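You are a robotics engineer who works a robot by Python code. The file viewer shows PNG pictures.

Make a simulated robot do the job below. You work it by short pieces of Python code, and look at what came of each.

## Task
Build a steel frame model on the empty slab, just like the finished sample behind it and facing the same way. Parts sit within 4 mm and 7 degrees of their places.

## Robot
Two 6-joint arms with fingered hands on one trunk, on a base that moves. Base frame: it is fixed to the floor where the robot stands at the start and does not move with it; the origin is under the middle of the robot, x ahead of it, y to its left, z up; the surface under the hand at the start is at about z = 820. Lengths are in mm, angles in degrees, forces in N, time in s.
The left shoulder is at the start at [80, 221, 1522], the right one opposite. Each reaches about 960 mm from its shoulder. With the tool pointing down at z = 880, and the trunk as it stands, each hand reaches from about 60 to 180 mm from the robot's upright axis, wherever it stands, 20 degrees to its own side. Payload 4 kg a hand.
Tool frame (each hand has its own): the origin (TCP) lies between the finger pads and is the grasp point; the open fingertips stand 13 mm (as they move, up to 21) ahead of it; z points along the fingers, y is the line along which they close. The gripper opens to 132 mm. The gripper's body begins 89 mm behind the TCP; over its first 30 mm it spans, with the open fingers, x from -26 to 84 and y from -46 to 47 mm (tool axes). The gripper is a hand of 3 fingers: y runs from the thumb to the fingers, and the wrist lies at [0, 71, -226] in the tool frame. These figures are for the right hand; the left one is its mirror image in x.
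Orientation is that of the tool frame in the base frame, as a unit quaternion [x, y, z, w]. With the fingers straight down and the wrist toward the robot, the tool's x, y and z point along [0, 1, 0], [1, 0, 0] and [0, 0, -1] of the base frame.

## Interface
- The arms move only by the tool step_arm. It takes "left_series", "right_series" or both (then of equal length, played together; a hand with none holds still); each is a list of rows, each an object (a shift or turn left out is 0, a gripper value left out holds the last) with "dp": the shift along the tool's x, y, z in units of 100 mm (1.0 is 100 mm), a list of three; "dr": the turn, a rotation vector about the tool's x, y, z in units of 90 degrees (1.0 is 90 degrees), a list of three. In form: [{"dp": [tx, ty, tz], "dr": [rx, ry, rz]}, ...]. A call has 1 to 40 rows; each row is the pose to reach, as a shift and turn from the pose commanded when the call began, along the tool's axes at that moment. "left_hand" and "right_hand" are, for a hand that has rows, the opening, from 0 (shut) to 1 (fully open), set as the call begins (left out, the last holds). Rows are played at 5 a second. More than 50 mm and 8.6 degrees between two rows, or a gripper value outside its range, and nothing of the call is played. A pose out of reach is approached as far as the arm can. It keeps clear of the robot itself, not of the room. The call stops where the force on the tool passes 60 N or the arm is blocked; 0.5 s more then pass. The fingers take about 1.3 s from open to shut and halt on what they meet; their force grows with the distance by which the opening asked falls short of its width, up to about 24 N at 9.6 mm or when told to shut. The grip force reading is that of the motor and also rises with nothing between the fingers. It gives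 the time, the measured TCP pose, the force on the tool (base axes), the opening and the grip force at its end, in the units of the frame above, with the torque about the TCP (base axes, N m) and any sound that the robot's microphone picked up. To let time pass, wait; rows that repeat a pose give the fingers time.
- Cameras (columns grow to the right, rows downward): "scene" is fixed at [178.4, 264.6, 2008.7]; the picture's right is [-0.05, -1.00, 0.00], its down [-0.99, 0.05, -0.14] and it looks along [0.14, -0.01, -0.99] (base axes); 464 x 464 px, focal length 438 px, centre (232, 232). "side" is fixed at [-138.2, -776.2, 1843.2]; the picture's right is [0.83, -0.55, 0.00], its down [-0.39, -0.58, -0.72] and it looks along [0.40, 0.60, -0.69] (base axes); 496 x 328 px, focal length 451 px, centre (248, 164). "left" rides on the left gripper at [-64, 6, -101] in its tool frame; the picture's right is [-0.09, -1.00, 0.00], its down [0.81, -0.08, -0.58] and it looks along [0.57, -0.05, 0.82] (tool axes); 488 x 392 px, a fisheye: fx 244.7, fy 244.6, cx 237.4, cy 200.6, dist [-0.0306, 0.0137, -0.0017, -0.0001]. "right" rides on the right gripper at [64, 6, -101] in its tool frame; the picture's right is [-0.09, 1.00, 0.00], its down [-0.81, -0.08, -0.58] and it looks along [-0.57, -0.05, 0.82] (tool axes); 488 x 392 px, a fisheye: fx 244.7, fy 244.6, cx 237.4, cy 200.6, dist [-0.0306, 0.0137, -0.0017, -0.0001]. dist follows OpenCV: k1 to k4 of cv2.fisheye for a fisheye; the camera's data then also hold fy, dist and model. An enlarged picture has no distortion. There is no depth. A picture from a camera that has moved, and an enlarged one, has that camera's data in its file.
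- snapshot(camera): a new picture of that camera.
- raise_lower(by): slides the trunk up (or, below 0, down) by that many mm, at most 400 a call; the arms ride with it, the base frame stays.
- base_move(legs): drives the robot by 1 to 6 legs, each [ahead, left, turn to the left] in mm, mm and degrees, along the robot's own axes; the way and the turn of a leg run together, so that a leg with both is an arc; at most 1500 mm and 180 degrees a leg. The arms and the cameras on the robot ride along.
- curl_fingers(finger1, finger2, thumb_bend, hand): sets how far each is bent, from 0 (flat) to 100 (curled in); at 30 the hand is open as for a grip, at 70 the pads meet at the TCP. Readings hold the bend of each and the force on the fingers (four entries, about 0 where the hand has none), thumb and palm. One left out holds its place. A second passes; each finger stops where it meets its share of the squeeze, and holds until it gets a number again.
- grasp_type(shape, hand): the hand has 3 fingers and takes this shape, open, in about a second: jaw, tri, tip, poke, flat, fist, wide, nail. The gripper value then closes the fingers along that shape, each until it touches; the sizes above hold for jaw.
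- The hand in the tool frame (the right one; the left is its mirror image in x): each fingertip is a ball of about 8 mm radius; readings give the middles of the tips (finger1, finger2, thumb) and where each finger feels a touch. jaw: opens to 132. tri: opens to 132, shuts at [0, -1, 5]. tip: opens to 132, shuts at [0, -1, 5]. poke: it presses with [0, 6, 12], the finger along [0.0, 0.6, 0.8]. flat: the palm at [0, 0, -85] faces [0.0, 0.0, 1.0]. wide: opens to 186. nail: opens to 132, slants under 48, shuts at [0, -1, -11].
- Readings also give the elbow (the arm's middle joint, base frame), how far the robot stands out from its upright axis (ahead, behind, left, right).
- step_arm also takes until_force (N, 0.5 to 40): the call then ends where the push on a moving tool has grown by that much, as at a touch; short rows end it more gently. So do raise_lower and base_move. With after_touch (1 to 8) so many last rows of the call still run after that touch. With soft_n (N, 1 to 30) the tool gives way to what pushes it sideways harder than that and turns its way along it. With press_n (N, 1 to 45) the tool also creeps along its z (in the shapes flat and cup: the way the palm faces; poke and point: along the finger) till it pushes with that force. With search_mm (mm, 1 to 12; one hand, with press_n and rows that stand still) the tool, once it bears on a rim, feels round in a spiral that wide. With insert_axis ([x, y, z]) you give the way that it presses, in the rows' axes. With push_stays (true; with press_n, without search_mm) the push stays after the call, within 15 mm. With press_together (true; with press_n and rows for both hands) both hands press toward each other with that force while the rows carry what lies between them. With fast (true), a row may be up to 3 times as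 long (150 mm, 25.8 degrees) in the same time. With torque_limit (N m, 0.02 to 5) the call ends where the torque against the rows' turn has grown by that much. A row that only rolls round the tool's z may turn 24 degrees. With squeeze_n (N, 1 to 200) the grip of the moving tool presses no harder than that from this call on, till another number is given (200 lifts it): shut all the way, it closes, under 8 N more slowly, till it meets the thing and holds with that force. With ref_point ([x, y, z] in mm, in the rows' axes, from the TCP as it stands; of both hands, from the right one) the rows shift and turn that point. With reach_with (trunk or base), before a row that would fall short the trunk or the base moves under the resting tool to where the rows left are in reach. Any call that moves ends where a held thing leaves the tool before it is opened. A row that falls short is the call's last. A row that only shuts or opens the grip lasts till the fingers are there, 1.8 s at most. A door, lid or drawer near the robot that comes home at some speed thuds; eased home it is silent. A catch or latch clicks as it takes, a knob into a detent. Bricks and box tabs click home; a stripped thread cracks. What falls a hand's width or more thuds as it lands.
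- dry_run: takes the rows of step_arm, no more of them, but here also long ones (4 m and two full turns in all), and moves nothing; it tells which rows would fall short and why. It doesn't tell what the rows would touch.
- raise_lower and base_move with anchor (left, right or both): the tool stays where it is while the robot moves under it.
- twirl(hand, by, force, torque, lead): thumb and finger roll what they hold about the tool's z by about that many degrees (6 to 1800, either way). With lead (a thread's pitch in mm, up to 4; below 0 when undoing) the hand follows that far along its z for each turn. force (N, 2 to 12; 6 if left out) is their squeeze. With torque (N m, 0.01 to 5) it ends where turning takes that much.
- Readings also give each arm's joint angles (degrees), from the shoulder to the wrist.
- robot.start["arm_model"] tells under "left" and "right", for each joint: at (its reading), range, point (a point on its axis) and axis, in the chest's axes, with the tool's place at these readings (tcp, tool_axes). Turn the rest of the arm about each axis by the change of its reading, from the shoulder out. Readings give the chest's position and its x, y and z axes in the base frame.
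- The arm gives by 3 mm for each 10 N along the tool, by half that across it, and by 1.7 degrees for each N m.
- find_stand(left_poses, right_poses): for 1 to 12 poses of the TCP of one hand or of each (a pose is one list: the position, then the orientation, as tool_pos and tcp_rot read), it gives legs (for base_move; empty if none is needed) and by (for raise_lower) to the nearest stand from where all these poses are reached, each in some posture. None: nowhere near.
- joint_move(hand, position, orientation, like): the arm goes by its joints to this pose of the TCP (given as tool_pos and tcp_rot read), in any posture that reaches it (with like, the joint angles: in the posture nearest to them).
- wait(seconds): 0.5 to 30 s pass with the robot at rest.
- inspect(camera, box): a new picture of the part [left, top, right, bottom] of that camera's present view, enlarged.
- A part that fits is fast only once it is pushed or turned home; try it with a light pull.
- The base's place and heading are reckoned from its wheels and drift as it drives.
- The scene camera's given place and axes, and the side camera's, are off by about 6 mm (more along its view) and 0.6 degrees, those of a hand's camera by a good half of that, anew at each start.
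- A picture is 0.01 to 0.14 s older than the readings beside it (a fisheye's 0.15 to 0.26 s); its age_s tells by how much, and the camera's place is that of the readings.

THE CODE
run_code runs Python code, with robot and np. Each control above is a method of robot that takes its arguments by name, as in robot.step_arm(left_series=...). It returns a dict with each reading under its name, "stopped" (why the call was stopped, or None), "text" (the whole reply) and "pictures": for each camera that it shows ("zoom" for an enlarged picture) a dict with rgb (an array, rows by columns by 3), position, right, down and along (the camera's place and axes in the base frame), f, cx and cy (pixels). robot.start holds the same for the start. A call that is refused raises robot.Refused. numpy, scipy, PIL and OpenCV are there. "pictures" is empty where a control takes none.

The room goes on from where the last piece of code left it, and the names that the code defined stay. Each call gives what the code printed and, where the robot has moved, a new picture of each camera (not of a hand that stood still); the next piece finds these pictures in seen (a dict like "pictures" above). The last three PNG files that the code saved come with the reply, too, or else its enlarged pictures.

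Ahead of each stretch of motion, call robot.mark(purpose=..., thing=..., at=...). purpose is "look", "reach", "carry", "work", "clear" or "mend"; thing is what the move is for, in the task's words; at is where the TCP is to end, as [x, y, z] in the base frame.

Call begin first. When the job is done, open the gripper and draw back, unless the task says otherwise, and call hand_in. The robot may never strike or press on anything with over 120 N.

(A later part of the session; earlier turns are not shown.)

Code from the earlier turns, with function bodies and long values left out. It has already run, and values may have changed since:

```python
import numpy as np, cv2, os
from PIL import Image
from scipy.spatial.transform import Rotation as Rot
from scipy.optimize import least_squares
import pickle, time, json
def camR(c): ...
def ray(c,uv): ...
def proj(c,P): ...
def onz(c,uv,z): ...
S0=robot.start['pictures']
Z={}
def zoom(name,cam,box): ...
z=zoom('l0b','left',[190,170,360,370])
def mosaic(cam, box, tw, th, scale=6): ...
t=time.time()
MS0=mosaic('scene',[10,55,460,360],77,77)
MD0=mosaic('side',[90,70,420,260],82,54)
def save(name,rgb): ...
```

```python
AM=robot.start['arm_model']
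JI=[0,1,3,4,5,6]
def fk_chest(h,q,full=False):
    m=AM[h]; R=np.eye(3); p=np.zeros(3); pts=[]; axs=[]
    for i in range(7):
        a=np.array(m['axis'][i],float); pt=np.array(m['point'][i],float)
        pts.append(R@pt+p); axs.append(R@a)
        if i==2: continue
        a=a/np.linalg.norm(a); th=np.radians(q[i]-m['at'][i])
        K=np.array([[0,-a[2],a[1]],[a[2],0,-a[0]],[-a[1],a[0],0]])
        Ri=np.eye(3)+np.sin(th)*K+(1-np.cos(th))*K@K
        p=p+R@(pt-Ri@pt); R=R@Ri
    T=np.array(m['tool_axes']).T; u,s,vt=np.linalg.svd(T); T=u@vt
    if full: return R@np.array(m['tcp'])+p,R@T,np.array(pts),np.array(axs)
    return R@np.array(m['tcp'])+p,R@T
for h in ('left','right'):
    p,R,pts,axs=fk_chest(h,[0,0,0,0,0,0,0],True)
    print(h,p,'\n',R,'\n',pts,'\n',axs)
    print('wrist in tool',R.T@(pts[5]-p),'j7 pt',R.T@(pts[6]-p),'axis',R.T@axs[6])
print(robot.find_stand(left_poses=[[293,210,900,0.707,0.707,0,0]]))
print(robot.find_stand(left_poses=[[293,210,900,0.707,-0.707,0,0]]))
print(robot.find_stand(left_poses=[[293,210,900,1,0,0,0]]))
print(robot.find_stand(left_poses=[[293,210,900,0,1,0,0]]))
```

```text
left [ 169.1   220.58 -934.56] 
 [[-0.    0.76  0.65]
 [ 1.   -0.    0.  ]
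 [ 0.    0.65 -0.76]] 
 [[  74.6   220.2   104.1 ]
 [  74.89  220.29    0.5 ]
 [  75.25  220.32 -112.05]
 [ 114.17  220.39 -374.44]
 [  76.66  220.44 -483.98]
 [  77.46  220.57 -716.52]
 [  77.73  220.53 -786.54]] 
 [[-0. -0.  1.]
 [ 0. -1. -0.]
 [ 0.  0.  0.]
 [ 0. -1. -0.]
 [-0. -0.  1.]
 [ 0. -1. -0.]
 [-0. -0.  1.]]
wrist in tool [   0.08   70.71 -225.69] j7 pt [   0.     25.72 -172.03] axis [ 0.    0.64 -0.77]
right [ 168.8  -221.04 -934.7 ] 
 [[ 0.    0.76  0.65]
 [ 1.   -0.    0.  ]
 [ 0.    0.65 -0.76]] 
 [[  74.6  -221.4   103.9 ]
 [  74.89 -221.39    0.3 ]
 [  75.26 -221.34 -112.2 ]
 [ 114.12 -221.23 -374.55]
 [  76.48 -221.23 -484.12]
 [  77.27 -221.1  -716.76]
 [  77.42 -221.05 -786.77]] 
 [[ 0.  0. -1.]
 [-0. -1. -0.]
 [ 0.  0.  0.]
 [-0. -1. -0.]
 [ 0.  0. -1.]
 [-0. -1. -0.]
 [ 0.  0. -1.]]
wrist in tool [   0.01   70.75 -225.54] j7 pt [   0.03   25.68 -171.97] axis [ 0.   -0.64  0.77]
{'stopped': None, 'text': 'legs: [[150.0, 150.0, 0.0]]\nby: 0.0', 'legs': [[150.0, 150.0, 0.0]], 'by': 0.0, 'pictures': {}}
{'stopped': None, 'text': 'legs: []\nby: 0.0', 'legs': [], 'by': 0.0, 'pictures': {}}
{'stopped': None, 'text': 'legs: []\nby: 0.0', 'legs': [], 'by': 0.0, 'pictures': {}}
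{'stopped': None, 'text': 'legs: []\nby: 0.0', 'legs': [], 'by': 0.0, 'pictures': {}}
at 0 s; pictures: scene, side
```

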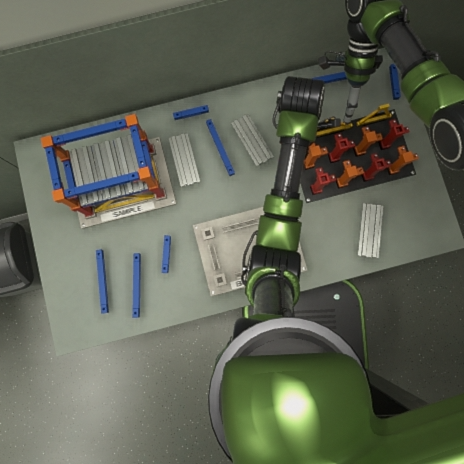

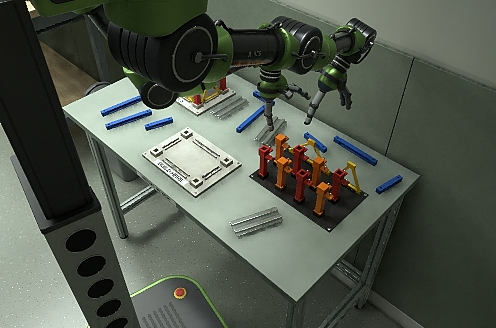

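```python
def Rz(a): a=np.radians(a); return np.array([[np.cos(a),-np.sin(a),0],[np.sin(a),np.cos(a),0],[0,0,1]])
def Ry(a): a=np.radians(a); return np.array([[np.cos(a),0,np.sin(a)],[0,1,0],[-np.sin(a),0,np.cos(a)]])
def Rx(a): a=np.radians(a); return np.array([[1,0,0],[0,np.cos(a),-np.sin(a)],[0,np.sin(a),np.cos(a)]])
RD=np.array([[0,1,0],[1,0,0],[0,0,-1]],float).T
def Rdown(psi): return Rz(psi)@RD
def wrap(a): return (a+180)%360-180
LIM=np.array(AM['left']['range'])
CH=dict(p=np.array(robot.start['chest position']),R=np.array(robot.start['chest axes']).T)
R0T={h:fk_chest(h,[0]*7)[1] for h in AM}
def ik(h,p,R,chest=None,dz=0):
    chest=chest or CH
    Rc=chest['R']; pc=chest['p']+np.array([0,0,dz])
    # chest-frame, with the small tilt of the model axes removed
    Rt=Rot.from_rotvec([0.0004,-0.0033,0]).as_matrix()
    Rl=Rt.T@Rc.T@R; pl=Rc.T@(np.array(p,float)-pc)
    sg=1 if h=='left' else -1
    sh=np.array([74.9,220.3 if h=='left' else -221.4,0.4])
    w=Rt.T@(pl-sh)+Rl@np.array([0,70.7,-225.6])
    u=np.array([38.0,-374.9]); f=np.array([-37.8,-342.0]); L1=np.linalg.norm(u);L2=np.linalg.norm(f)
    out=[]
    for flip in (0,1):
        yaw=np.degrees(np.arctan2(w[1],w[0])); r=np.hypot(w[0],w[1])
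        if flip: yaw=wrap(yaw+180); r=-r
        D=np.hypot(r,w[2]); c=(D*D-L1*L1-L2*L2)/(2*L1*L2)
        if abs(c)>1: continue
        e=np.arccos(c); au=np.arctan2(u[0],-u[1]); af=np.arctan2(f[0],-f[1])
        q4=np.degrees(e+au-af)
        q2=np.degrees(np.arctan2(r,-w[2])-np.arctan2(L2*np.sin(e),L1+L2*np.cos(e))-au)
        Rf=Rz(yaw)@Ry(-(q2+q4))
        M=Rf.T@Rl@(Rt.T@R0T[h]).T
        for s in (1,-1):
            b=s*np.arccos(np.clip(M[2,2],-1,1))
            a=np.arctan2(s*M[1,2],s*M[0,2]); cc=np.arctan2(s*M[2,1],-s*M[2,0])
            q=np.array([sg*yaw,q2,0,q4,sg*np.degrees(a),-np.degrees(b),sg*np.degrees(cc)])
            mg=np.min(np.minimum(q-LIM[:,0],LIM[:,1]-q)[JI])
            out.append((q,mg))
    return out
for h in ('left','right'):
    p=robot.start[h+'_tool_pos']; R=Rot.from_quat(robot.start[h+'_tcp_rot']).as_matrix()
    print(ik(h,p,R)[:2],robot.start[h+'_joint angles'])
def show(h,p,dz=0,step=15):
    print(h,p,'dz',dz)
    for psi in range(0,360,step):
        s=ik(h,p,Rdown(psi),dz=dz)[:2]
        print('  %3d'%psi,' | '.join(('%s %s'%(np.round(q[JI]).astype(int),'OK%3d'%m if m>0 else 'x    ')) for q,m in s))
show('left',[293,210,930]); show('right',[293,210,930]); show('left',[520,-100,930]); show('right',[520,-100,930])
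```

```text
-12.03,   15.57,    0.  ,   89.34,    9.76, -115.31,   12.94]), np.float64(-0.3112643081598634)), (array([ -12.03,   15.57,    0.  ,   89.34, -170.24,  115.31, -167.06]), np.float64(-6.24221530215317))] [-12.3, 15.1, 0.0, 90.2, 9.7, -115.4, 13.3]
[] [-17.7, 60.3, 0.0, 17.1, 12.4, -115.4, 19.2]
left [293, 210, 930] dz 0
    0 [  -2  -15  112    2 -137    3] x     | [  -2  -15  112 -178  137 -177] x    
   15 [   1  -16  113   12 -136   19] x     | [   1  -16  113 -168  136 -161] x    
   30 [   5  -16  114   21 -132   34] x     | [   5  -16  114 -159  132 -146] x    
   45 [   8  -18  115   29 -127   48] x     | [   8  -18  115 -151  127 -132] x    
   60 [  11  -20  116   34 -120   60] x     | [  11  -20  116 -146  120 -120] x    
   75 [  14  -22  118   38 -113   71] OK  2 | [  14  -22  118 -142  113 -109] OK  2
   90 [  16  -25  120   40 -104   81] OK 11 | [  16  -25  120 -140  104  -99] OK 11
  105 [ 16 -28 121  40 -94  91] OK 21 | [  16  -28  121 -140   94  -89] OK 21
  120 [ 16 -31 123  39 -83 102] OK 23 | [  16  -31  123 -141   83  -78] OK 22
  135 [ 14 -34 124  35 -71 116] OK 22 | [  14  -34  124 -145   71  -64] OK 19
  150 [  9 -36 126  28 -60 133] OK 21 | [   9  -36  126 -152   60  -47] OK 12
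  165 [  3 -37 126  15 -51 157] OK 15 | [   3  -37  126 -165   51  -23] x    
  180 [  -4  -38  126   -4  -49 -174] x     | [ -4 -38 126 176  49   6] x    
  195 [ -12  -37  126  -21  -54 -146] OK 21 | [-12 -37 126 159  54  34] OK  4
  210 [ -17  -35  125  -32  -64 -125] OK 21 | [-17 -35 125 148  64  55] OK 15
  225 [ -21  -33  124  -37  -76 -110] OK 23 | [-21 -33 124 143  76  70] OK 21
  240 [-22 -30 122 -40 -87 -98] OK 24 | [-22 -30 122 140  87  82] OK 23
  255 [-22 -27 121 -40 -98 -87] OK 17 | [-22 -27 121 140  98  93] OK 17
  270 [ -21  -24  119  -39 -107  -77] OK  7 | [-21 -24 119 141 107 103] OK  7
  285 [ -19  -21  117  -36 -116  -66] x     | [-19 -21 117 144 116 114] x    
  300 [ -16  -19  116  -32 -123  -55] x     | [-16 -19 116 148 123 125] x    
  315 [ -13  -17  114  -26 -129  -43] x     | [-13 -17 114 154 129 137] x    
  330 [ -10  -16  113  -18 -134  -29] x     | [-10 -16 113 162 134 151] x    
  345 [  -6  -15  113   -8 -137  -13] x     | [ -6 -15 113 172 137 167] x    
right [293, 210, 930] dz 0
    0 [ -57   21   70   35 -112   64] OK  3 | [ -57   21   70 -145  112 -116] OK  3
   15 [ -58   24   66   30 -118   50] x     | [ -58   24   66 -150  118 -130] x    
   30 [ -60   26   62   22 -123   36] x     | [ -60   26   62 -158  123 -144] x    
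   45 [ -61   28   60   13 -126   20] x     | [ -61   28   60 -167  126 -160] x    
   60 [ -63   28   59    3 -127    4] x     | [ -63   28   59 -177  127 -176] x    
   75 [ -65   28   59   -8 -127  -12] x     | [-65  28  59 172 127 168] x    
   90 [ -67   27   61  -18 -125  -28] x     | [-67  27  61 162 125 152] x    
  105 [ -69   25   64  -26 -120  -43] x     | [-69  25  64 154 120 137] x    
  120 [ -70   23   68  -33 -115  -57] OK  0 | [-70  23  68 147 115 123] OK  0
  135 [ -71   20   72  -37 -108  -70] OK  6 | [-71  20  72 143 108 110] OK  6
  150 [ -72   17   76  -40 -100  -83] OK 14 | [-72  17  76 140 100  97] OK 14
  165 [-72  14  80 -40 -92 -95] OK 23 | [-72  14  80 140  92  85] OK 23
  180 [ -72   11   84  -38  -83 -107] OK 32 | [-72  11  84 142  83  73] OK 22
  195 [ -71    8   88  -34  -74 -121] OK 36 | [-71   8  88 146  74  59] OK 17
  210 [ -69    6   90  -26  -66 -137] OK 35 | [-69   6  90 154  66  43] OK 10
  225 [ -67    5   92  -16  -60 -155] OK 17 | [-67   5  92 164  60  25] OK  0
  240 [ -64    4   93   -3  -57 -175] x     | [-64   4  93 177  57   5] x    
  255 [-62   4  93  10 -58 165] OK  7 | [ -62    4   93 -170   58  -15] x    
  270 [-60   5  91  22 -63 145] OK 26 | [ -60    5   91 -158   63  -35] OK  5
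  285 [-58   7  89  30 -70 129] OK 43 | [ -58    7   89 -150   70  -51] OK 14
  300 [-56  10  86  36 -78 114] OK 36 | [ -56   10   86 -144   78  -66] OK 20
  315 [-55  12  82  39 -87 101] OK 27 | [ -55   12   82 -141   87  -79] OK 23
  330 [-55  15  78  40 -96  89] OK 19 | [ -55   15   78 -140   96  -91] OK 19
  345 [ -56   19   74   39 -104   77] OK 10 | [ -56   19   74 -141  104 -103] OK 10
left [520, -100, 930] dz 0
    0 [ -32   41   36   22 -112   34] OK  3 | [ -32   41   36 -158  112 -146] OK  3
   15 [ -31   38   43   29 -109   48] OK  6 | [ -31   38   43 -151  109 -132] OK  6
   30 [ -30   34   50   35 -104   62] OK 11 | [ -30   34   50 -145  104 -118] OK 11
   45 [-29  30  56  39 -97  75] OK 17 | [ -29   30   56 -141   97 -105] OK 17
   60 [-29  26  62  40 -90  88] OK 25 | [ -29   26   62 -140   90  -92] OK 23
   75 [-29  23  68  39 -81 101] OK 33 | [ -29   23   68 -141   81  -79] OK 23
   90 [-30  20  72  36 -73 115] OK 41 | [ -30   20   72 -144   73  -65] OK 19
  105 [-31  17  76  29 -65 130] OK 41 | [ -31   17   76 -151   65  -50] OK 13
  120 [-33  15  78  20 -59 148] OK 24 | [ -33   15   78 -160   59  -32] OK  4
  135 [-35  14  80   8 -55 168] OK  4 | [ -35   14   80 -172   55  -12] x    
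  150 [ -37   14   80   -6  -55 -171] OK  0 | [-37  14  80 174  55   9] x    
  165 [ -39   15   79  -18  -58 -151] OK 20 | [-39  15  79 162  58  29] OK  2
  180 [ -41   17   76  -28  -64 -133] OK 38 | [-41  17  76 152  64  47] OK 12
  195 [ -42   19   73  -35  -72 -117] OK 43 | [-42  19  73 145  72  63] OK 18
  210 [ -43   22   69  -39  -80 -103] OK 35 | [-43  22  69 141  80  77] OK 22
  225 [-44  26  63 -40 -88 -90] OK 26 | [-44  26  63 140  88  90] OK 24
  240 [-43  29  57 -39 -96 -77] OK 18 | [-43  29  57 141  96 103] OK 18
  255 [ -43   33   51  -36 -103  -64] OK 12 | [-43  33  51 144 103 116] OK 12
  270 [ -42   37   44  -30 -108  -51] OK  7 | [-42  37  44 150 108 129] OK  7
  285 [ -40   41   38  -23 -111  -37] OK  3 | [-40  41  38 157 111 143] OK  3
  300 [ -39   44   32  -15 -113  -22] OK  2 | [-39  44  32 165 113 158] x    
  315 [ -37   46   27   -5 -113   -8] OK  1 | [-37  46  27 175 113 172] x    
  330 [ -35   46   27    4 -113    6] OK  1 | [ -35   46   27 -176  113 -174] x    
  345 [ -34   44   31   13 -113   20] OK  2 | [ -34   44   31 -167  113 -160] x    
right [520, -100, 930] dz 0
    0 [ -13   23   67   11 -129   17] x     | [ -13   23   67 -169  129 -163] x    
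   15 [ -15   23   67    0 -130    0] x     | [ -15   23   67 -180  130 -180] x    
   30 [ -17   23   67  -10 -129  -16] x     | [-17  23  67 170 129 164] x    
   45 [ -19   22   69  -20 -126  -33] x     | [-19  22  69 160 126 147] x    
   60 [ -21   20   72  -28 -122  -48] x     | [-21  20  72 152 122 132] x    
   75 [ -22   18   75  -34 -115  -61] x     | [-22  18  75 146 115 119] x    
   90 [ -24   15   79  -38 -108  -74] OK  7 | [-24  15  79 142 108 106] OK  7
  105 [ -24   12   83  -40 -100  -86] OK 15 | [-24  12  83 140 100  94] OK 15
  120 [-24   9  87 -40 -91 -98] OK 24 | [-24   9  87 140  91  82] OK 23
  135 [ -24    7   90  -37  -82 -111] OK 33 | [-24   7  90 143  82  69] OK 21
  150 [ -22    4   93  -32  -73 -125] OK 42 | [-22   4  93 148  73  55] OK 16
  165 [ -21    2   95  -24  -65 -141] OK 31 | [-21   2  95 156  65  39] OK  8
  180 [ -18    1   97  -13  -60 -159] OK 12 | [-18   1  97 167  60  21] x    
  195 [ -15    0   97    0  -58 -180] x     | [-15   0  97 180  58   0] x    
  210 [-13   1  97  13 -60 160] OK 11 | [ -13    1   97 -167   60  -20] x    
  225 [-10   2  95  24 -65 141] OK 30 | [ -10    2   95 -156   65  -39] OK  7
  240 [ -8   4  93  32 -73 125] OK 42 | [  -8    4   93 -148   73  -55] OK 15
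  255 [ -7   6  90  37 -81 111] OK 33 | [  -7    6   90 -143   81  -69] OK 21
  270 [ -6   9  87  40 -90  99] OK 24 | [  -6    9   87 -140   90  -81] OK 23
  285 [ -7  12  83  40 -99  87] OK 15 | [  -7   12   83 -140   99  -93] OK 15
  300 [  -7   15   79   38 -108   75] OK  7 | [  -7   15   79 -142  108 -105] OK  7
  315 [  -8   18   75   35 -115   62] x     | [  -8   18   75 -145  115 -118] x    
  330 [ -10   20   72   29 -121   48] x     | [ -10   20   72 -151  121 -132] x    
  345 [ -11   22   69   21 -126   33] x     | [ -11   22   69 -159  126 -147] x
at 0 s; pictures: none, as the robot has not moved
```

```python
obs={
'slabBL':((1118,1032),(587,351)),'slabFL':((1217,1425),(331,502)),'slabFR':((1764,1280),(632,739)),
'smpFR':((975,879),(644,255)),'smpBR':((883,509),(858,131)),
'rkFL':((1791,868),(972,635)),'rkFR':((2418,704),(1434,953)),'rkBR':((2298,341),(1652,748)),
'L1n':((562,1523),(85,246)),'L2f':((758,1216),(346,246)),'L2n':((753,1548),(113,326)),
'S1f':((941,1109),(473,293)),'S1n':((928,1281),(349,331)),'L3f':((1199,411),(1042,218)),'L3n':((1322,691),(899,344)),
'S2l':((1004,357),(998,133)),'S4f':((2305,76),(1850,645)),'S4n':((2324,229),(1745,707)),
'p00x':((1862,690),(1079,460)),'p00y':((1938,734),(1082,509)),
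'p01x':((2029,646),(1190,530)),'p01y':((2107,688),(1195,582)),
'p02x':((2196,603),(1307,604)),'p02y':((2274,645),(1316,659)),
'p03x':((2363,560),(1431,682)),'p03y':((2441,601),(1443,739)),
'p10y':((1888,568),(1180,438)),
'p11x':((1978,483),(1286,458)),'p11y':((2055,524),(1293,507)),
'p12x':((2143,440),(1402,527)),'p12y':((2220,482),(1412,580)),
'p13x':((2309,398),(1525,602)),'p13y':((2386,439),(1538,656)),
'h00':((1885,742),(1044,469)),'h02':((2223,654),(1276,615)),'h11':((2001,533),(1253,467)),'h13':((2335,447),(1495,611)),
'h01':((2056,697),(1156,540)),'h03':((2391,611),(1400,694)),'h12':((2170,490),(1371,538)),'h10':((1836,576),(1144,400)),
'sockBL':((1188,1069),(577,373)),'sockFL':((1260,1350),(397,481)),
'brS':((2245,307),(1570,563)),
}
def tri(cs,uvs):
    A=np.zeros((3,3));b=np.zeros(3)
    for c,uv in zip(cs,uvs):
        d=ray(c,uv)[0];M=np.eye(3)-np.outer(d,d);A+=M;b+=M@np.array(c['position'])
    return np.linalg.solve(A,b)
for k,(a,b) in obs.items():
    P=tri([MS0,MD0],[a,b]); print(k,P,proj(MS0,P)[0]-a,proj(MD0,P)[0]-b)
```

```text
slabBL [363.93 351.92 841.4 ] [-1.03  3.88] [ 3.   -0.84]
slabFL [186.53 315.36 840.72] [-1.21  4.85] [ 4.   -0.78]
slabFR [238.24  70.2  841.13] [-1.01  3.97] [ 3.52 -0.99]
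smpFR [436.88 414.14 840.84] [-1.35  5.11] [ 3.78 -1.17]
smpBR [613.49 451.03 841.78] [-1.22  4.93] [ 3.36 -1.37]
rkFL [425.24  42.79 833.29] [-1.25  4.19] [ 3.54 -1.34]
rkFR [ 487.36 -250.87  834.71] [-1.52  3.9 ] [ 3.67 -1.61]
rkBR [ 664.61 -213.48  834.75] [-2.11  5.15] [ 4.43 -2.23]
L1n [157.58 602.53 845.88] [-2.19  7.48] [ 5.66 -0.61]
L2f [287.93 514.13 847.  ] [-1.57  5.72] [ 4.31 -0.86]
L2n [142.91 519.37 846.38] [-1.89  6.87] [ 5.34 -0.65]
S1f [331.79 431.95 845.83] [-1.47  5.51] [ 4.2  -1.03]
S1n [255.56 439.95 845.69] [-1.48  5.56] [ 4.32 -0.87]
L3f [651.63 302.53 848.81] [-0.78  2.93] [ 2.05 -0.93]
L3n [515.77 252.57 845.61] [-1.14  4.14] [ 3.12 -1.21]
S2l [681.6  392.03 848.28] [-1.27  5.13] [ 3.43 -1.58]
S4f [ 790.14 -225.09  847.45] [-2.26  5.28] [ 4.31 -2.37]
S4n [ 713.59 -226.14  847.18] [-2.31  5.46] [ 4.6  -2.41]
p00x [477.72  27.46 941.17] [-0.82  2.54] [ 2.02 -0.86]
p00y [457.44  -2.82 941.34] [-0.61  1.86] [ 1.52 -0.63]
p01x [493.05 -44.02 941.12] [-0.99  2.87] [ 2.34 -1.04]
p01y [472.83 -74.72 941.78] [-1.21  3.46] [ 2.88 -1.26]
p02x [ 507.94 -115.69  941.46] [-1.16  3.13] [ 2.62 -1.21]
p02y [ 488.05 -146.48  941.89] [-1.09  2.89] [ 2.48 -1.13]
p03x [ 522.71 -187.44  942.24] [-1.39  3.46] [ 2.98 -1.42]
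p03y [ 503.02 -217.9   943.18] [-1.32  3.22] [ 2.84 -1.33]
p10y [529.83  12.44 941.51] [-0.97  2.89] [ 2.26 -1.04]
p11x [565.26 -28.72 941.09] [-1.09  3.1 ] [ 2.43 -1.17]
p11y [545.15 -59.39 941.69] [-1.29  3.6 ] [ 2.89 -1.37]
p12x [ 580.29 -100.03  941.68] [-1.35  3.56] [ 2.86 -1.42]
p12y [ 560.14 -130.88  941.55] [-1.38  3.57] [ 2.94 -1.44]
p13x [ 595.01 -172.12  941.82] [-1.73  4.24] [ 3.5  -1.78]
p13y [ 574.97 -202.56  942.64] [-1.67  4.  ] [ 3.39 -1.69]
h00 [452.15  22.08 951.86] [-0.79  2.48] [ 1.99 -0.82]
h02 [ 482.83 -121.21  952.24] [-0.58  1.55] [ 1.31 -0.59]
h11 [539.26 -33.6  951.58] [-1.04  2.96] [ 2.34 -1.1 ]
h13 [ 569.2  -176.46  953.24] [-1.07  2.62] [ 2.19 -1.09]
h01 [467.26 -49.91 952.63] [-1.03  3.01] [ 2.47 -1.08]
h03 [ 497.33 -192.44  953.14] [-0.74  1.85] [ 1.61 -0.75]
h12 [ 554.08 -105.71  952.38] [-1.14  3.02] [ 2.45 -1.19]
h10 [524.32  36.74 951.88] [-0.74  2.26] [ 1.75 -0.79]
sockBL [342.88 320.65 856.49] [-1.33  5.05] [ 3.95 -1.1 ]
sockFL [218.14 294.45 856.06] [-1.04  4.11] [ 3.37 -0.72]
brS [ 643.23 -154.56  927.6 ] [-1.65  4.09] [ 3.3  -1.73]
at 0 s; pictures: none, as the robot has not moved
```

```python
CUR={k:v for k,v in S0.items()}
def vcam(c,P,half,size=900,up=None):
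    # virtual pinhole at the camera's place, looking at P, half = half width in mm at P
    pos=np.array(c['position'],float); a=np.array(P,float)-pos; D=np.linalg.norm(a); a/=D
    dn=np.array(c['down']) if up is None else -np.array(up,float)
    r=np.cross(dn,a); r/=np.linalg.norm(r); d=np.cross(a,r)
    return dict(position=pos,right=r,down=d,along=a,f=size/2*D/half,cx=size/2,cy=size/2,size=size)
def remap_to(v,z,interp=cv2.INTER_CUBIC):
    n=v['size']; g=np.mgrid[0:n,0:n]; uv=np.c_[g[1].ravel()+.5,g[0].ravel()+.5]
    d=ray(v,uv); q=proj(z,np.array(z['position'])+d*100)-.5
    bad=(d@camR(z)[2]<0.02) if z.get('model')!='fisheye' else np.zeros(len(d),bool)
    q[bad]=-10
    mx=q[:,0].reshape(n,n).astype('f4');my=q[:,1].reshape(n,n).astype('f4')
    h,w=z['rgb'].shape[:2]
    return cv2.remap(z['rgb'],mx,my,interp),(mx>1)&(mx<w-2)&(my>1)&(my<h-2)
def look(cam,P,half,size=900,tiles=1,up=None,base=None):
    base=base or CUR[cam]
    v=vcam(base,P,half,size,up); H,W=base['rgb'].shape[:2]
    out,_=remap_to(v,base); 
    for i in range(tiles):
        for j in range(tiles):
            t=np.linspace(0,1,5); s=size/tiles
            uv=np.array([[(i+a)*s,(j+b)*s] for a in t for b in t])
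            q=proj(base,v['position']+ray(v,uv)*100)
            x0,y0=np.floor(q.min(0))-1; x1,y1=np.ceil(q.max(0))+1
            x0=max(0,x0);y0=max(0,y0);x1=min(W,x1);y1=min(H,y1)
            if x1-x0<8 or y1-y0<8: continue
            try: z=robot.inspect(camera=cam,box=[int(x0),int(y0),int(x1),int(y1)])['pictures']['zoom']
            except Exception as e: print('insp',e); continue
            z=dict(z); 
            for k in ('position','right','down','along'): z[k]=base[k]
            im,m=remap_to(v,z)
            t=np.zeros_like(m); t[int(j*s):int((j+1)*s)+1,int(i*s):int((i+1)*s)+1]=True
            m&=t; out[m]=im[m]
    v['rgb']=out; v['cam']=cam; v['base']={k:x for k,x in base.items() if k!='rgb'}
    return v
V={}
V['l0rack']=look('left',[560,0,880],130,1200,3); save('a.png',V['l0rack']['rgb'])
V['r0rack']=look('right',[560,-90,860],190,1200,3); save('b.png',V['r0rack']['rgb'])
V['l0slab']=look('left',[340,150,835],130,1200,3); save('c.png',V['l0slab']['rgb'])
```

```text
at 0 s; pictures: a.png, b.png, c.png
```

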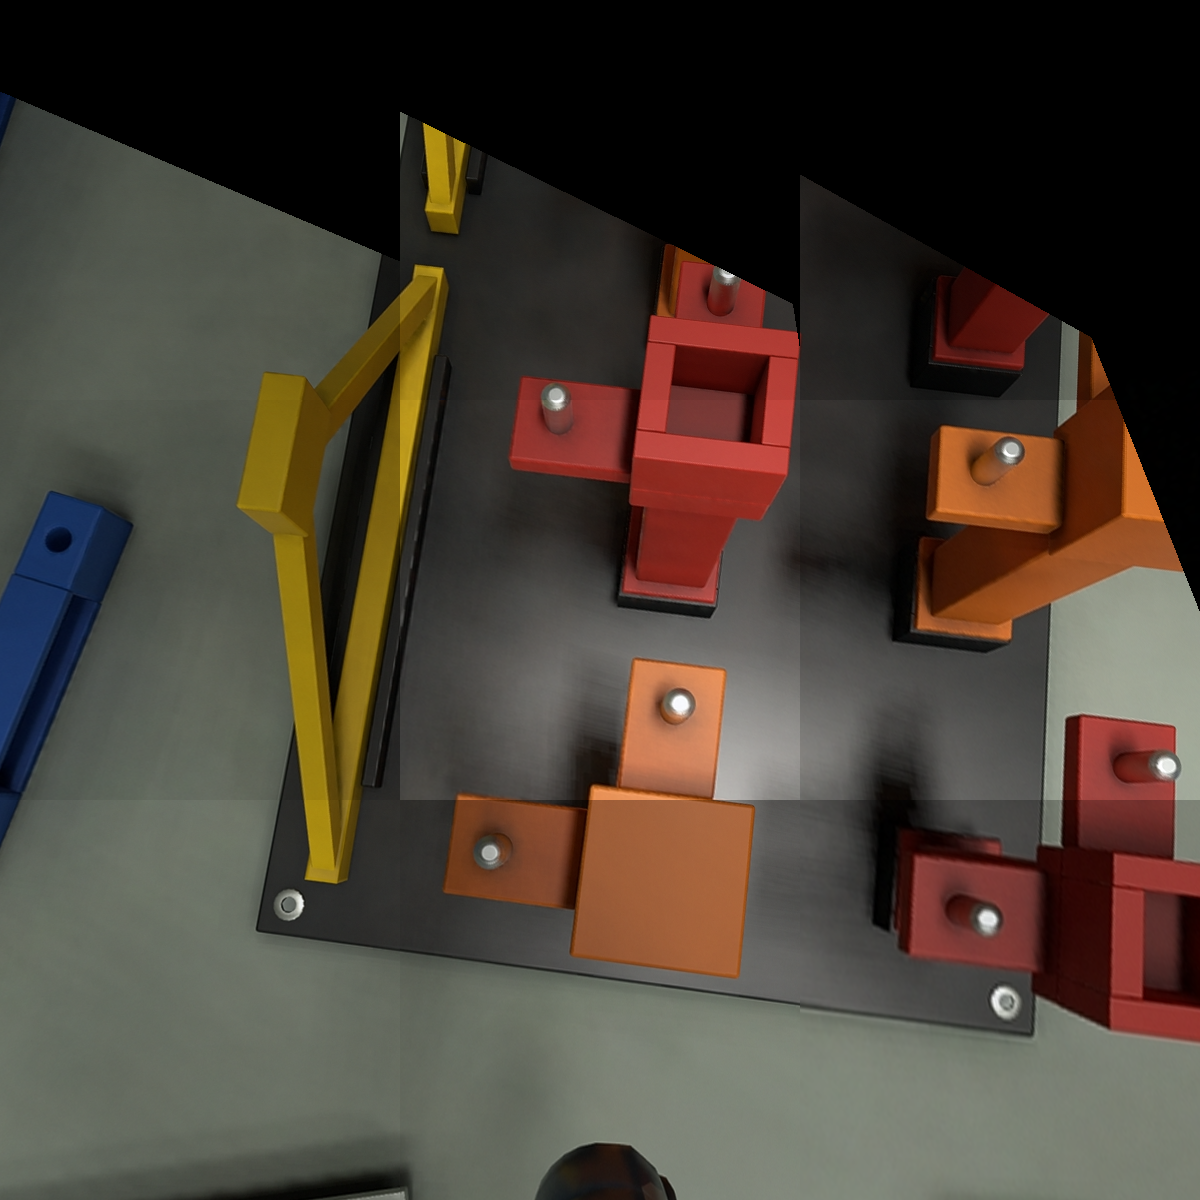

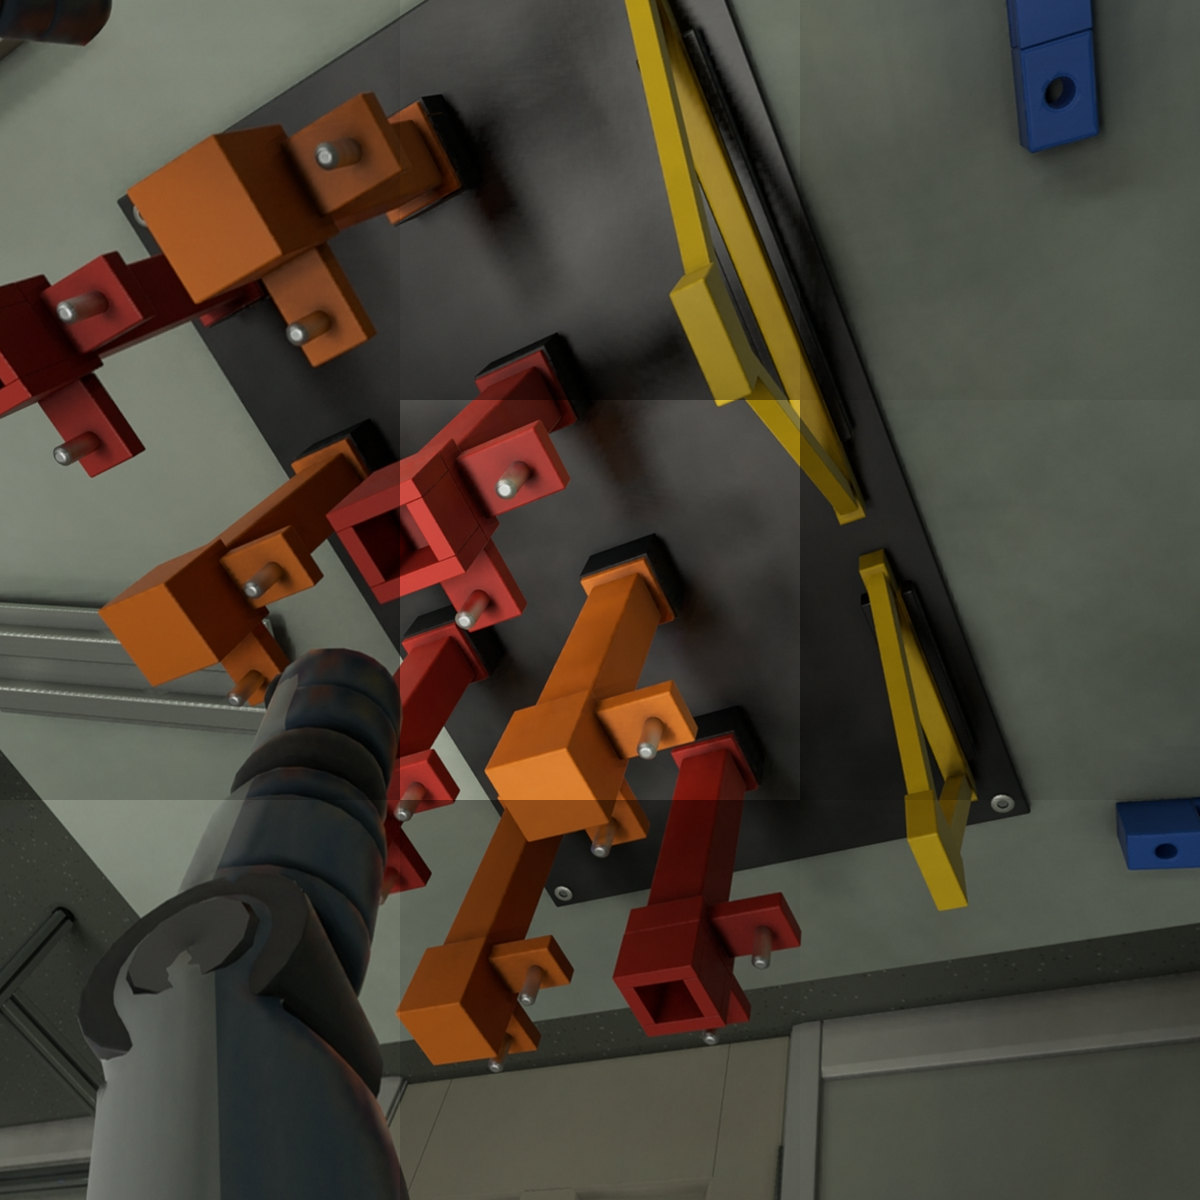

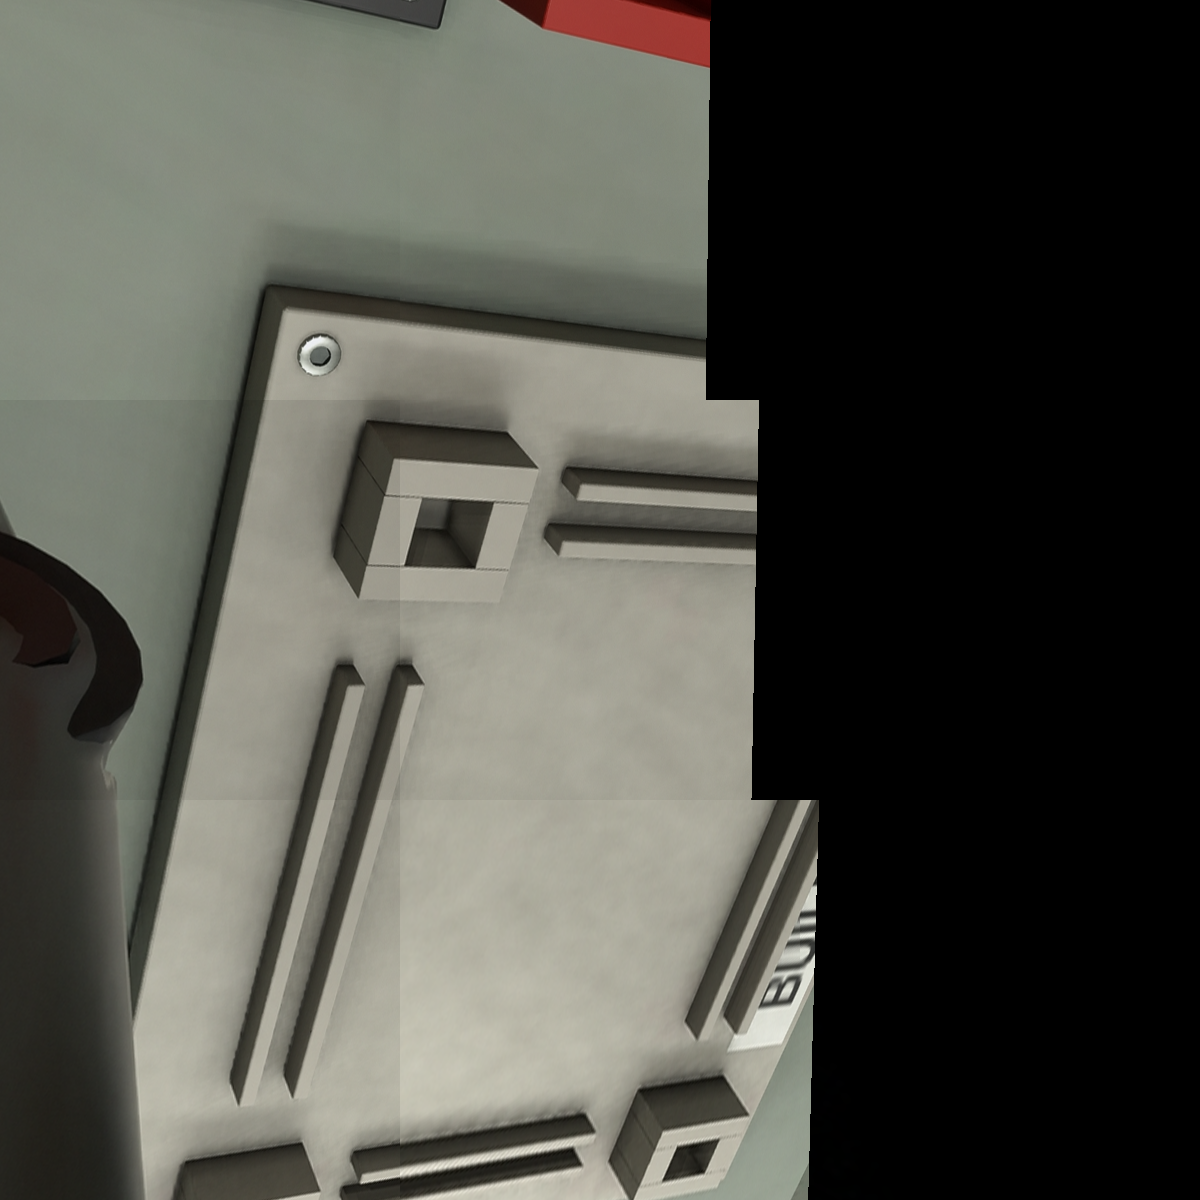

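```python
V['S0']=MS0; V['D0']=MD0; MS0['cam']='scene'; MD0['cam']='side'
O={k:{'S0':a,'D0':b} for k,(a,b) in obs.items()}
def add(v,d):
    for k,uv in d.items(): O.setdefault(k,{})[v]=uv
add('l0rack',dict(p11x=(556,396),p11y=(727,273),p10y=(679,705),p10x=(489,853),p00x=(986,919),p00y=(1166,766),p01x=(1010,451),rkBL=(288,904),rkFL=(1006,1001),S3l=(59,539),
  c10a=(591,786),c10b=(754,805),c10c=(738,977),c10d=(571,955),br10a=(633,658),br10b=(726,669),br10c=(458,794),br10d=(444,891),
  c11a=(650,317),c11b=(799,333),c11c=(787,476),c11d=(634,461),i11a=(673,344),i11b=(769,355),i11c=(761,445),i11d=(664,436),
  bLa=(266,373),bLb=(307,377),bLc=(280,513),bLd=(239,508)))
add('r0rack',dict(p10x=(326,156),p10y=(297,334),p00x=(67,311),p00y=(62,455),p11x=(507,488),p11y=(466,619),p01x=(254,589),p12x=(647,749),p12y=(600,849),p13x=(761,961),p13y=(710,1038),p03x=(527,997),p03y=(495,1066),p02x=(403,813),rkFR=(563,893),rkBR=(1002,803),S3r=(1060,91),S4n=(1166,851),
  c10a=(282,259),c10b=(197,303),c10c=(128,192),c10d=(215,135),br10a=(375,336),br10b=(316,366),br10c=(402,173),br10d=(363,94),
  c11a=(455,570),c11b=(384,603),c11c=(329,520),c11d=(402,479),bLa=(752,391),bLb=(720,405),bLc=(671,293),bLd=(703,276)))
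add('l0slab',dict(slabBR=(319,355)))
add('D0',dict(S3l=(1307,387),S3r=(1400,460),p10x=(1176,393),slabBR=(889,560),rkBL=(1198,468)))
def corr(v,dl):
    R=Rot.from_rotvec(np.radians(dl[3:])).as_matrix()
    c=dict(v); c['position']=np.array(v['position'])+dl[:3]
    for k in ('right','down','along'): c[k]=R@np.array(v[k])
    return c
cams=['scene','side','left','right']
keys=[k for k in O if len(O[k])>1]
P0=np.array([tri([V[v] for v in O[k]],list(O[k].values())) for k in keys])
def res(x):
    dl=x[:24].reshape(4,6); P=x[24:].reshape(-1,3); r=[]
    C={v:corr(V[v],dl[cams.index(V[v]['cam'])]) for v in V}
    for i,k in enumerate(keys):
        for v,uv in O[k].items(): r+=list((proj(C[v],P[i])[0]-uv)/(4 if k[0]=='h' else 1.2))
    r+=list((dl/np.array([[4,4,6,.4,.4,.4]]*2+[[2.2,2.2,2.2,.22,.22,.22]]*2)).ravel())
    # level table: pins at one height, holes at one height
    for grp in ([k for k in keys if k[0]=='p'],[k for k in keys if k[0] in 'LS'],[k for k in keys if k[:2]=='rk'],[k for k in keys if k[:2] in('sl','sm')]):
        z=np.array([P[keys.index(k),2] for k in grp]); r+=list((z-z.mean())/0.3)
    return np.array(r)
s=least_squares(res,np.r_[np.zeros(24),P0.ravel()],loss='soft_l1')
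DL=s.x[:24].reshape(4,6); print(DL, np.sqrt(np.mean(s.fun**2)))
PT=dict(zip(keys,s.x[24:].reshape(-1,3)))
for k in keys: print(k,PT[k])
```

```text
[[ 3.27 -0.81  6.48  0.56  0.04  0.28]
 [-0.27  1.66  1.1  -0.02 -0.23 -0.  ]
 [-0.76 -1.83 -0.05  0.28  0.02 -0.05]
 [ 0.03  1.41 -0.73 -0.05  0.04  0.04]] 5.0704671987787036
slabBL [370.18 364.   834.64]
slabFL [190.91 326.03 834.63]
slabFR [243.78  78.92 834.66]
smpFR [443.93 427.13 834.59]
smpBR [623.01 465.64 834.61]
rkFL [432.57  52.11 827.02]
rkFR [ 496.31 -243.52  827.02]
rkBR [ 675.41 -205.28  826.99]
L1n [161.1  616.63 839.8 ]
L2f [293.19 528.05 839.86]
L2n [146.44 532.41 839.85]
S1f [337.56 444.57 839.8 ]
S1n [260.43 452.26 839.8 ]
L3f [662.06 315.62 839.89]
L3n [523.69 263.94 839.79]
S2l [692.64 406.48 839.9 ]
S4f [ 802.36 -216.76  839.8 ]
S4n [ 724.97 -218.1   839.82]
p00x [485.12  36.18 936.32]
p00y [465.04   5.36 936.29]
p01x [500.64 -35.89 936.28]
p01y [480.67 -66.78 936.35]
p02x [ 516.02 -107.81  936.28]
p02y [ 496.17 -138.91  936.32]
p03x [ 531.45 -179.82  936.23]
p03y [ 511.61 -210.79  936.54]
p10y [538.14  21.15 936.36]
p11x [573.63 -20.23 936.22]
p11y [553.8  -50.79 936.25]
p12x [589.13 -91.87 936.32]
p12y [ 568.96 -123.02  936.25]
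p13x [ 604.47 -164.39  936.23]
p13y [ 584.39 -195.22  936.42]
h00 [459.33  30.52 947.15]
h02 [ 490.67 -113.51  947.01]
h11 [547.48 -25.2  946.61]
h13 [ 578.15 -168.85  947.65]
h01 [474.8  -41.89 947.74]
h03 [ 505.59 -185.13  947.55]
h12 [562.64 -97.72 947.15]
h10 [532.16  45.58 947.09]
sockBL [348.97 331.98 850.35]
sockFL [222.8  304.91 850.23]
brS [ 653.09 -146.5   921.63]
p10x [558.05  51.82 936.33]
rkBL [611.67  90.7  827.07]
S3l [700.5   23.78 839.98]
c10a [546.84  37.19 945.89]
c10b [523.89  32.22 944.97]
c10c [518.84  55.14 944.8 ]
c10d [541.68  60.16 944.6 ]
br10a [547.56  14.7  921.67]
br10b [532.15  11.52 924.12]
br10c [567.17  45.61 925.22]
br10d [563.85  60.83 924.49]
c11a [561.95 -32.29 949.05]
c11b [539.39 -40.04 944.28]
c11c [534.1  -17.   944.08]
c11d [556.75 -10.04 948.13]
bLa [627.62 -12.51 921.49]
bLb [620.37 -14.36 921.3 ]
bLc [614.96  10.82 921.25]
bLd [622.09  12.59 921.38]
S3r [701.66  23.76 839.79]
slabBR [422.64 117.23 834.61]
at 0 s; pictures: none, as the robot has not moved
```

```python
O['S3r']['l0rack']=O['S3l'].pop('l0rack')
def runBA():
    global keys,DL,PT,C
    keys=[k for k in O if len(O[k])>1]
    P0=np.array([tri([V[v] for v in O[k]],list(O[k].values())) for k in keys])
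    s=least_squares(res,np.r_[np.zeros(24),P0.ravel()],loss='cauchy',f_scale=2)
    DL=s.x[:24].reshape(4,6); print(DL, np.sqrt(np.mean(s.fun**2)))
    PT=dict(zip(keys,s.x[24:].reshape(-1,3)))
    C={v:corr(V[v],DL[cams.index(V[v]['cam'])]) for v in V}
    for k in keys:
        e={v:np.round(proj(C[v],PT[k])[0]-uv,1) for v,uv in O[k].items()}
        if max(np.abs(x).max() for x in e.values())>2.5: print(k,PT[k],e)
runBA()
```

```text
[[ 3.47 -1.14  6.9   0.59  0.05  0.28]
 [-0.18  1.74  1.13 -0.03 -0.23  0.  ]
 [-1.07 -1.7  -0.03  0.3  -0.11 -0.05]
 [ 0.18  1.46 -0.84 -0.02  0.06  0.03]] 0.47753282250459833
L3f [662.31 316.04 839.3 ] {'S0': array([-0.2, -0.8]), 'D0': array([-0.7,  2.8])}
c10a [546.84  37.44 945.59] {'l0rack': array([ 0.2, -1.1]), 'r0rack': array([-0.4, -3.8])}
c11c [534.09 -16.83 943.81] {'l0rack': array([ 0.2, -0.6]), 'r0rack': array([-0.1, -5.6])}
at 0 s; pictures: none, as the robot has not moved
```

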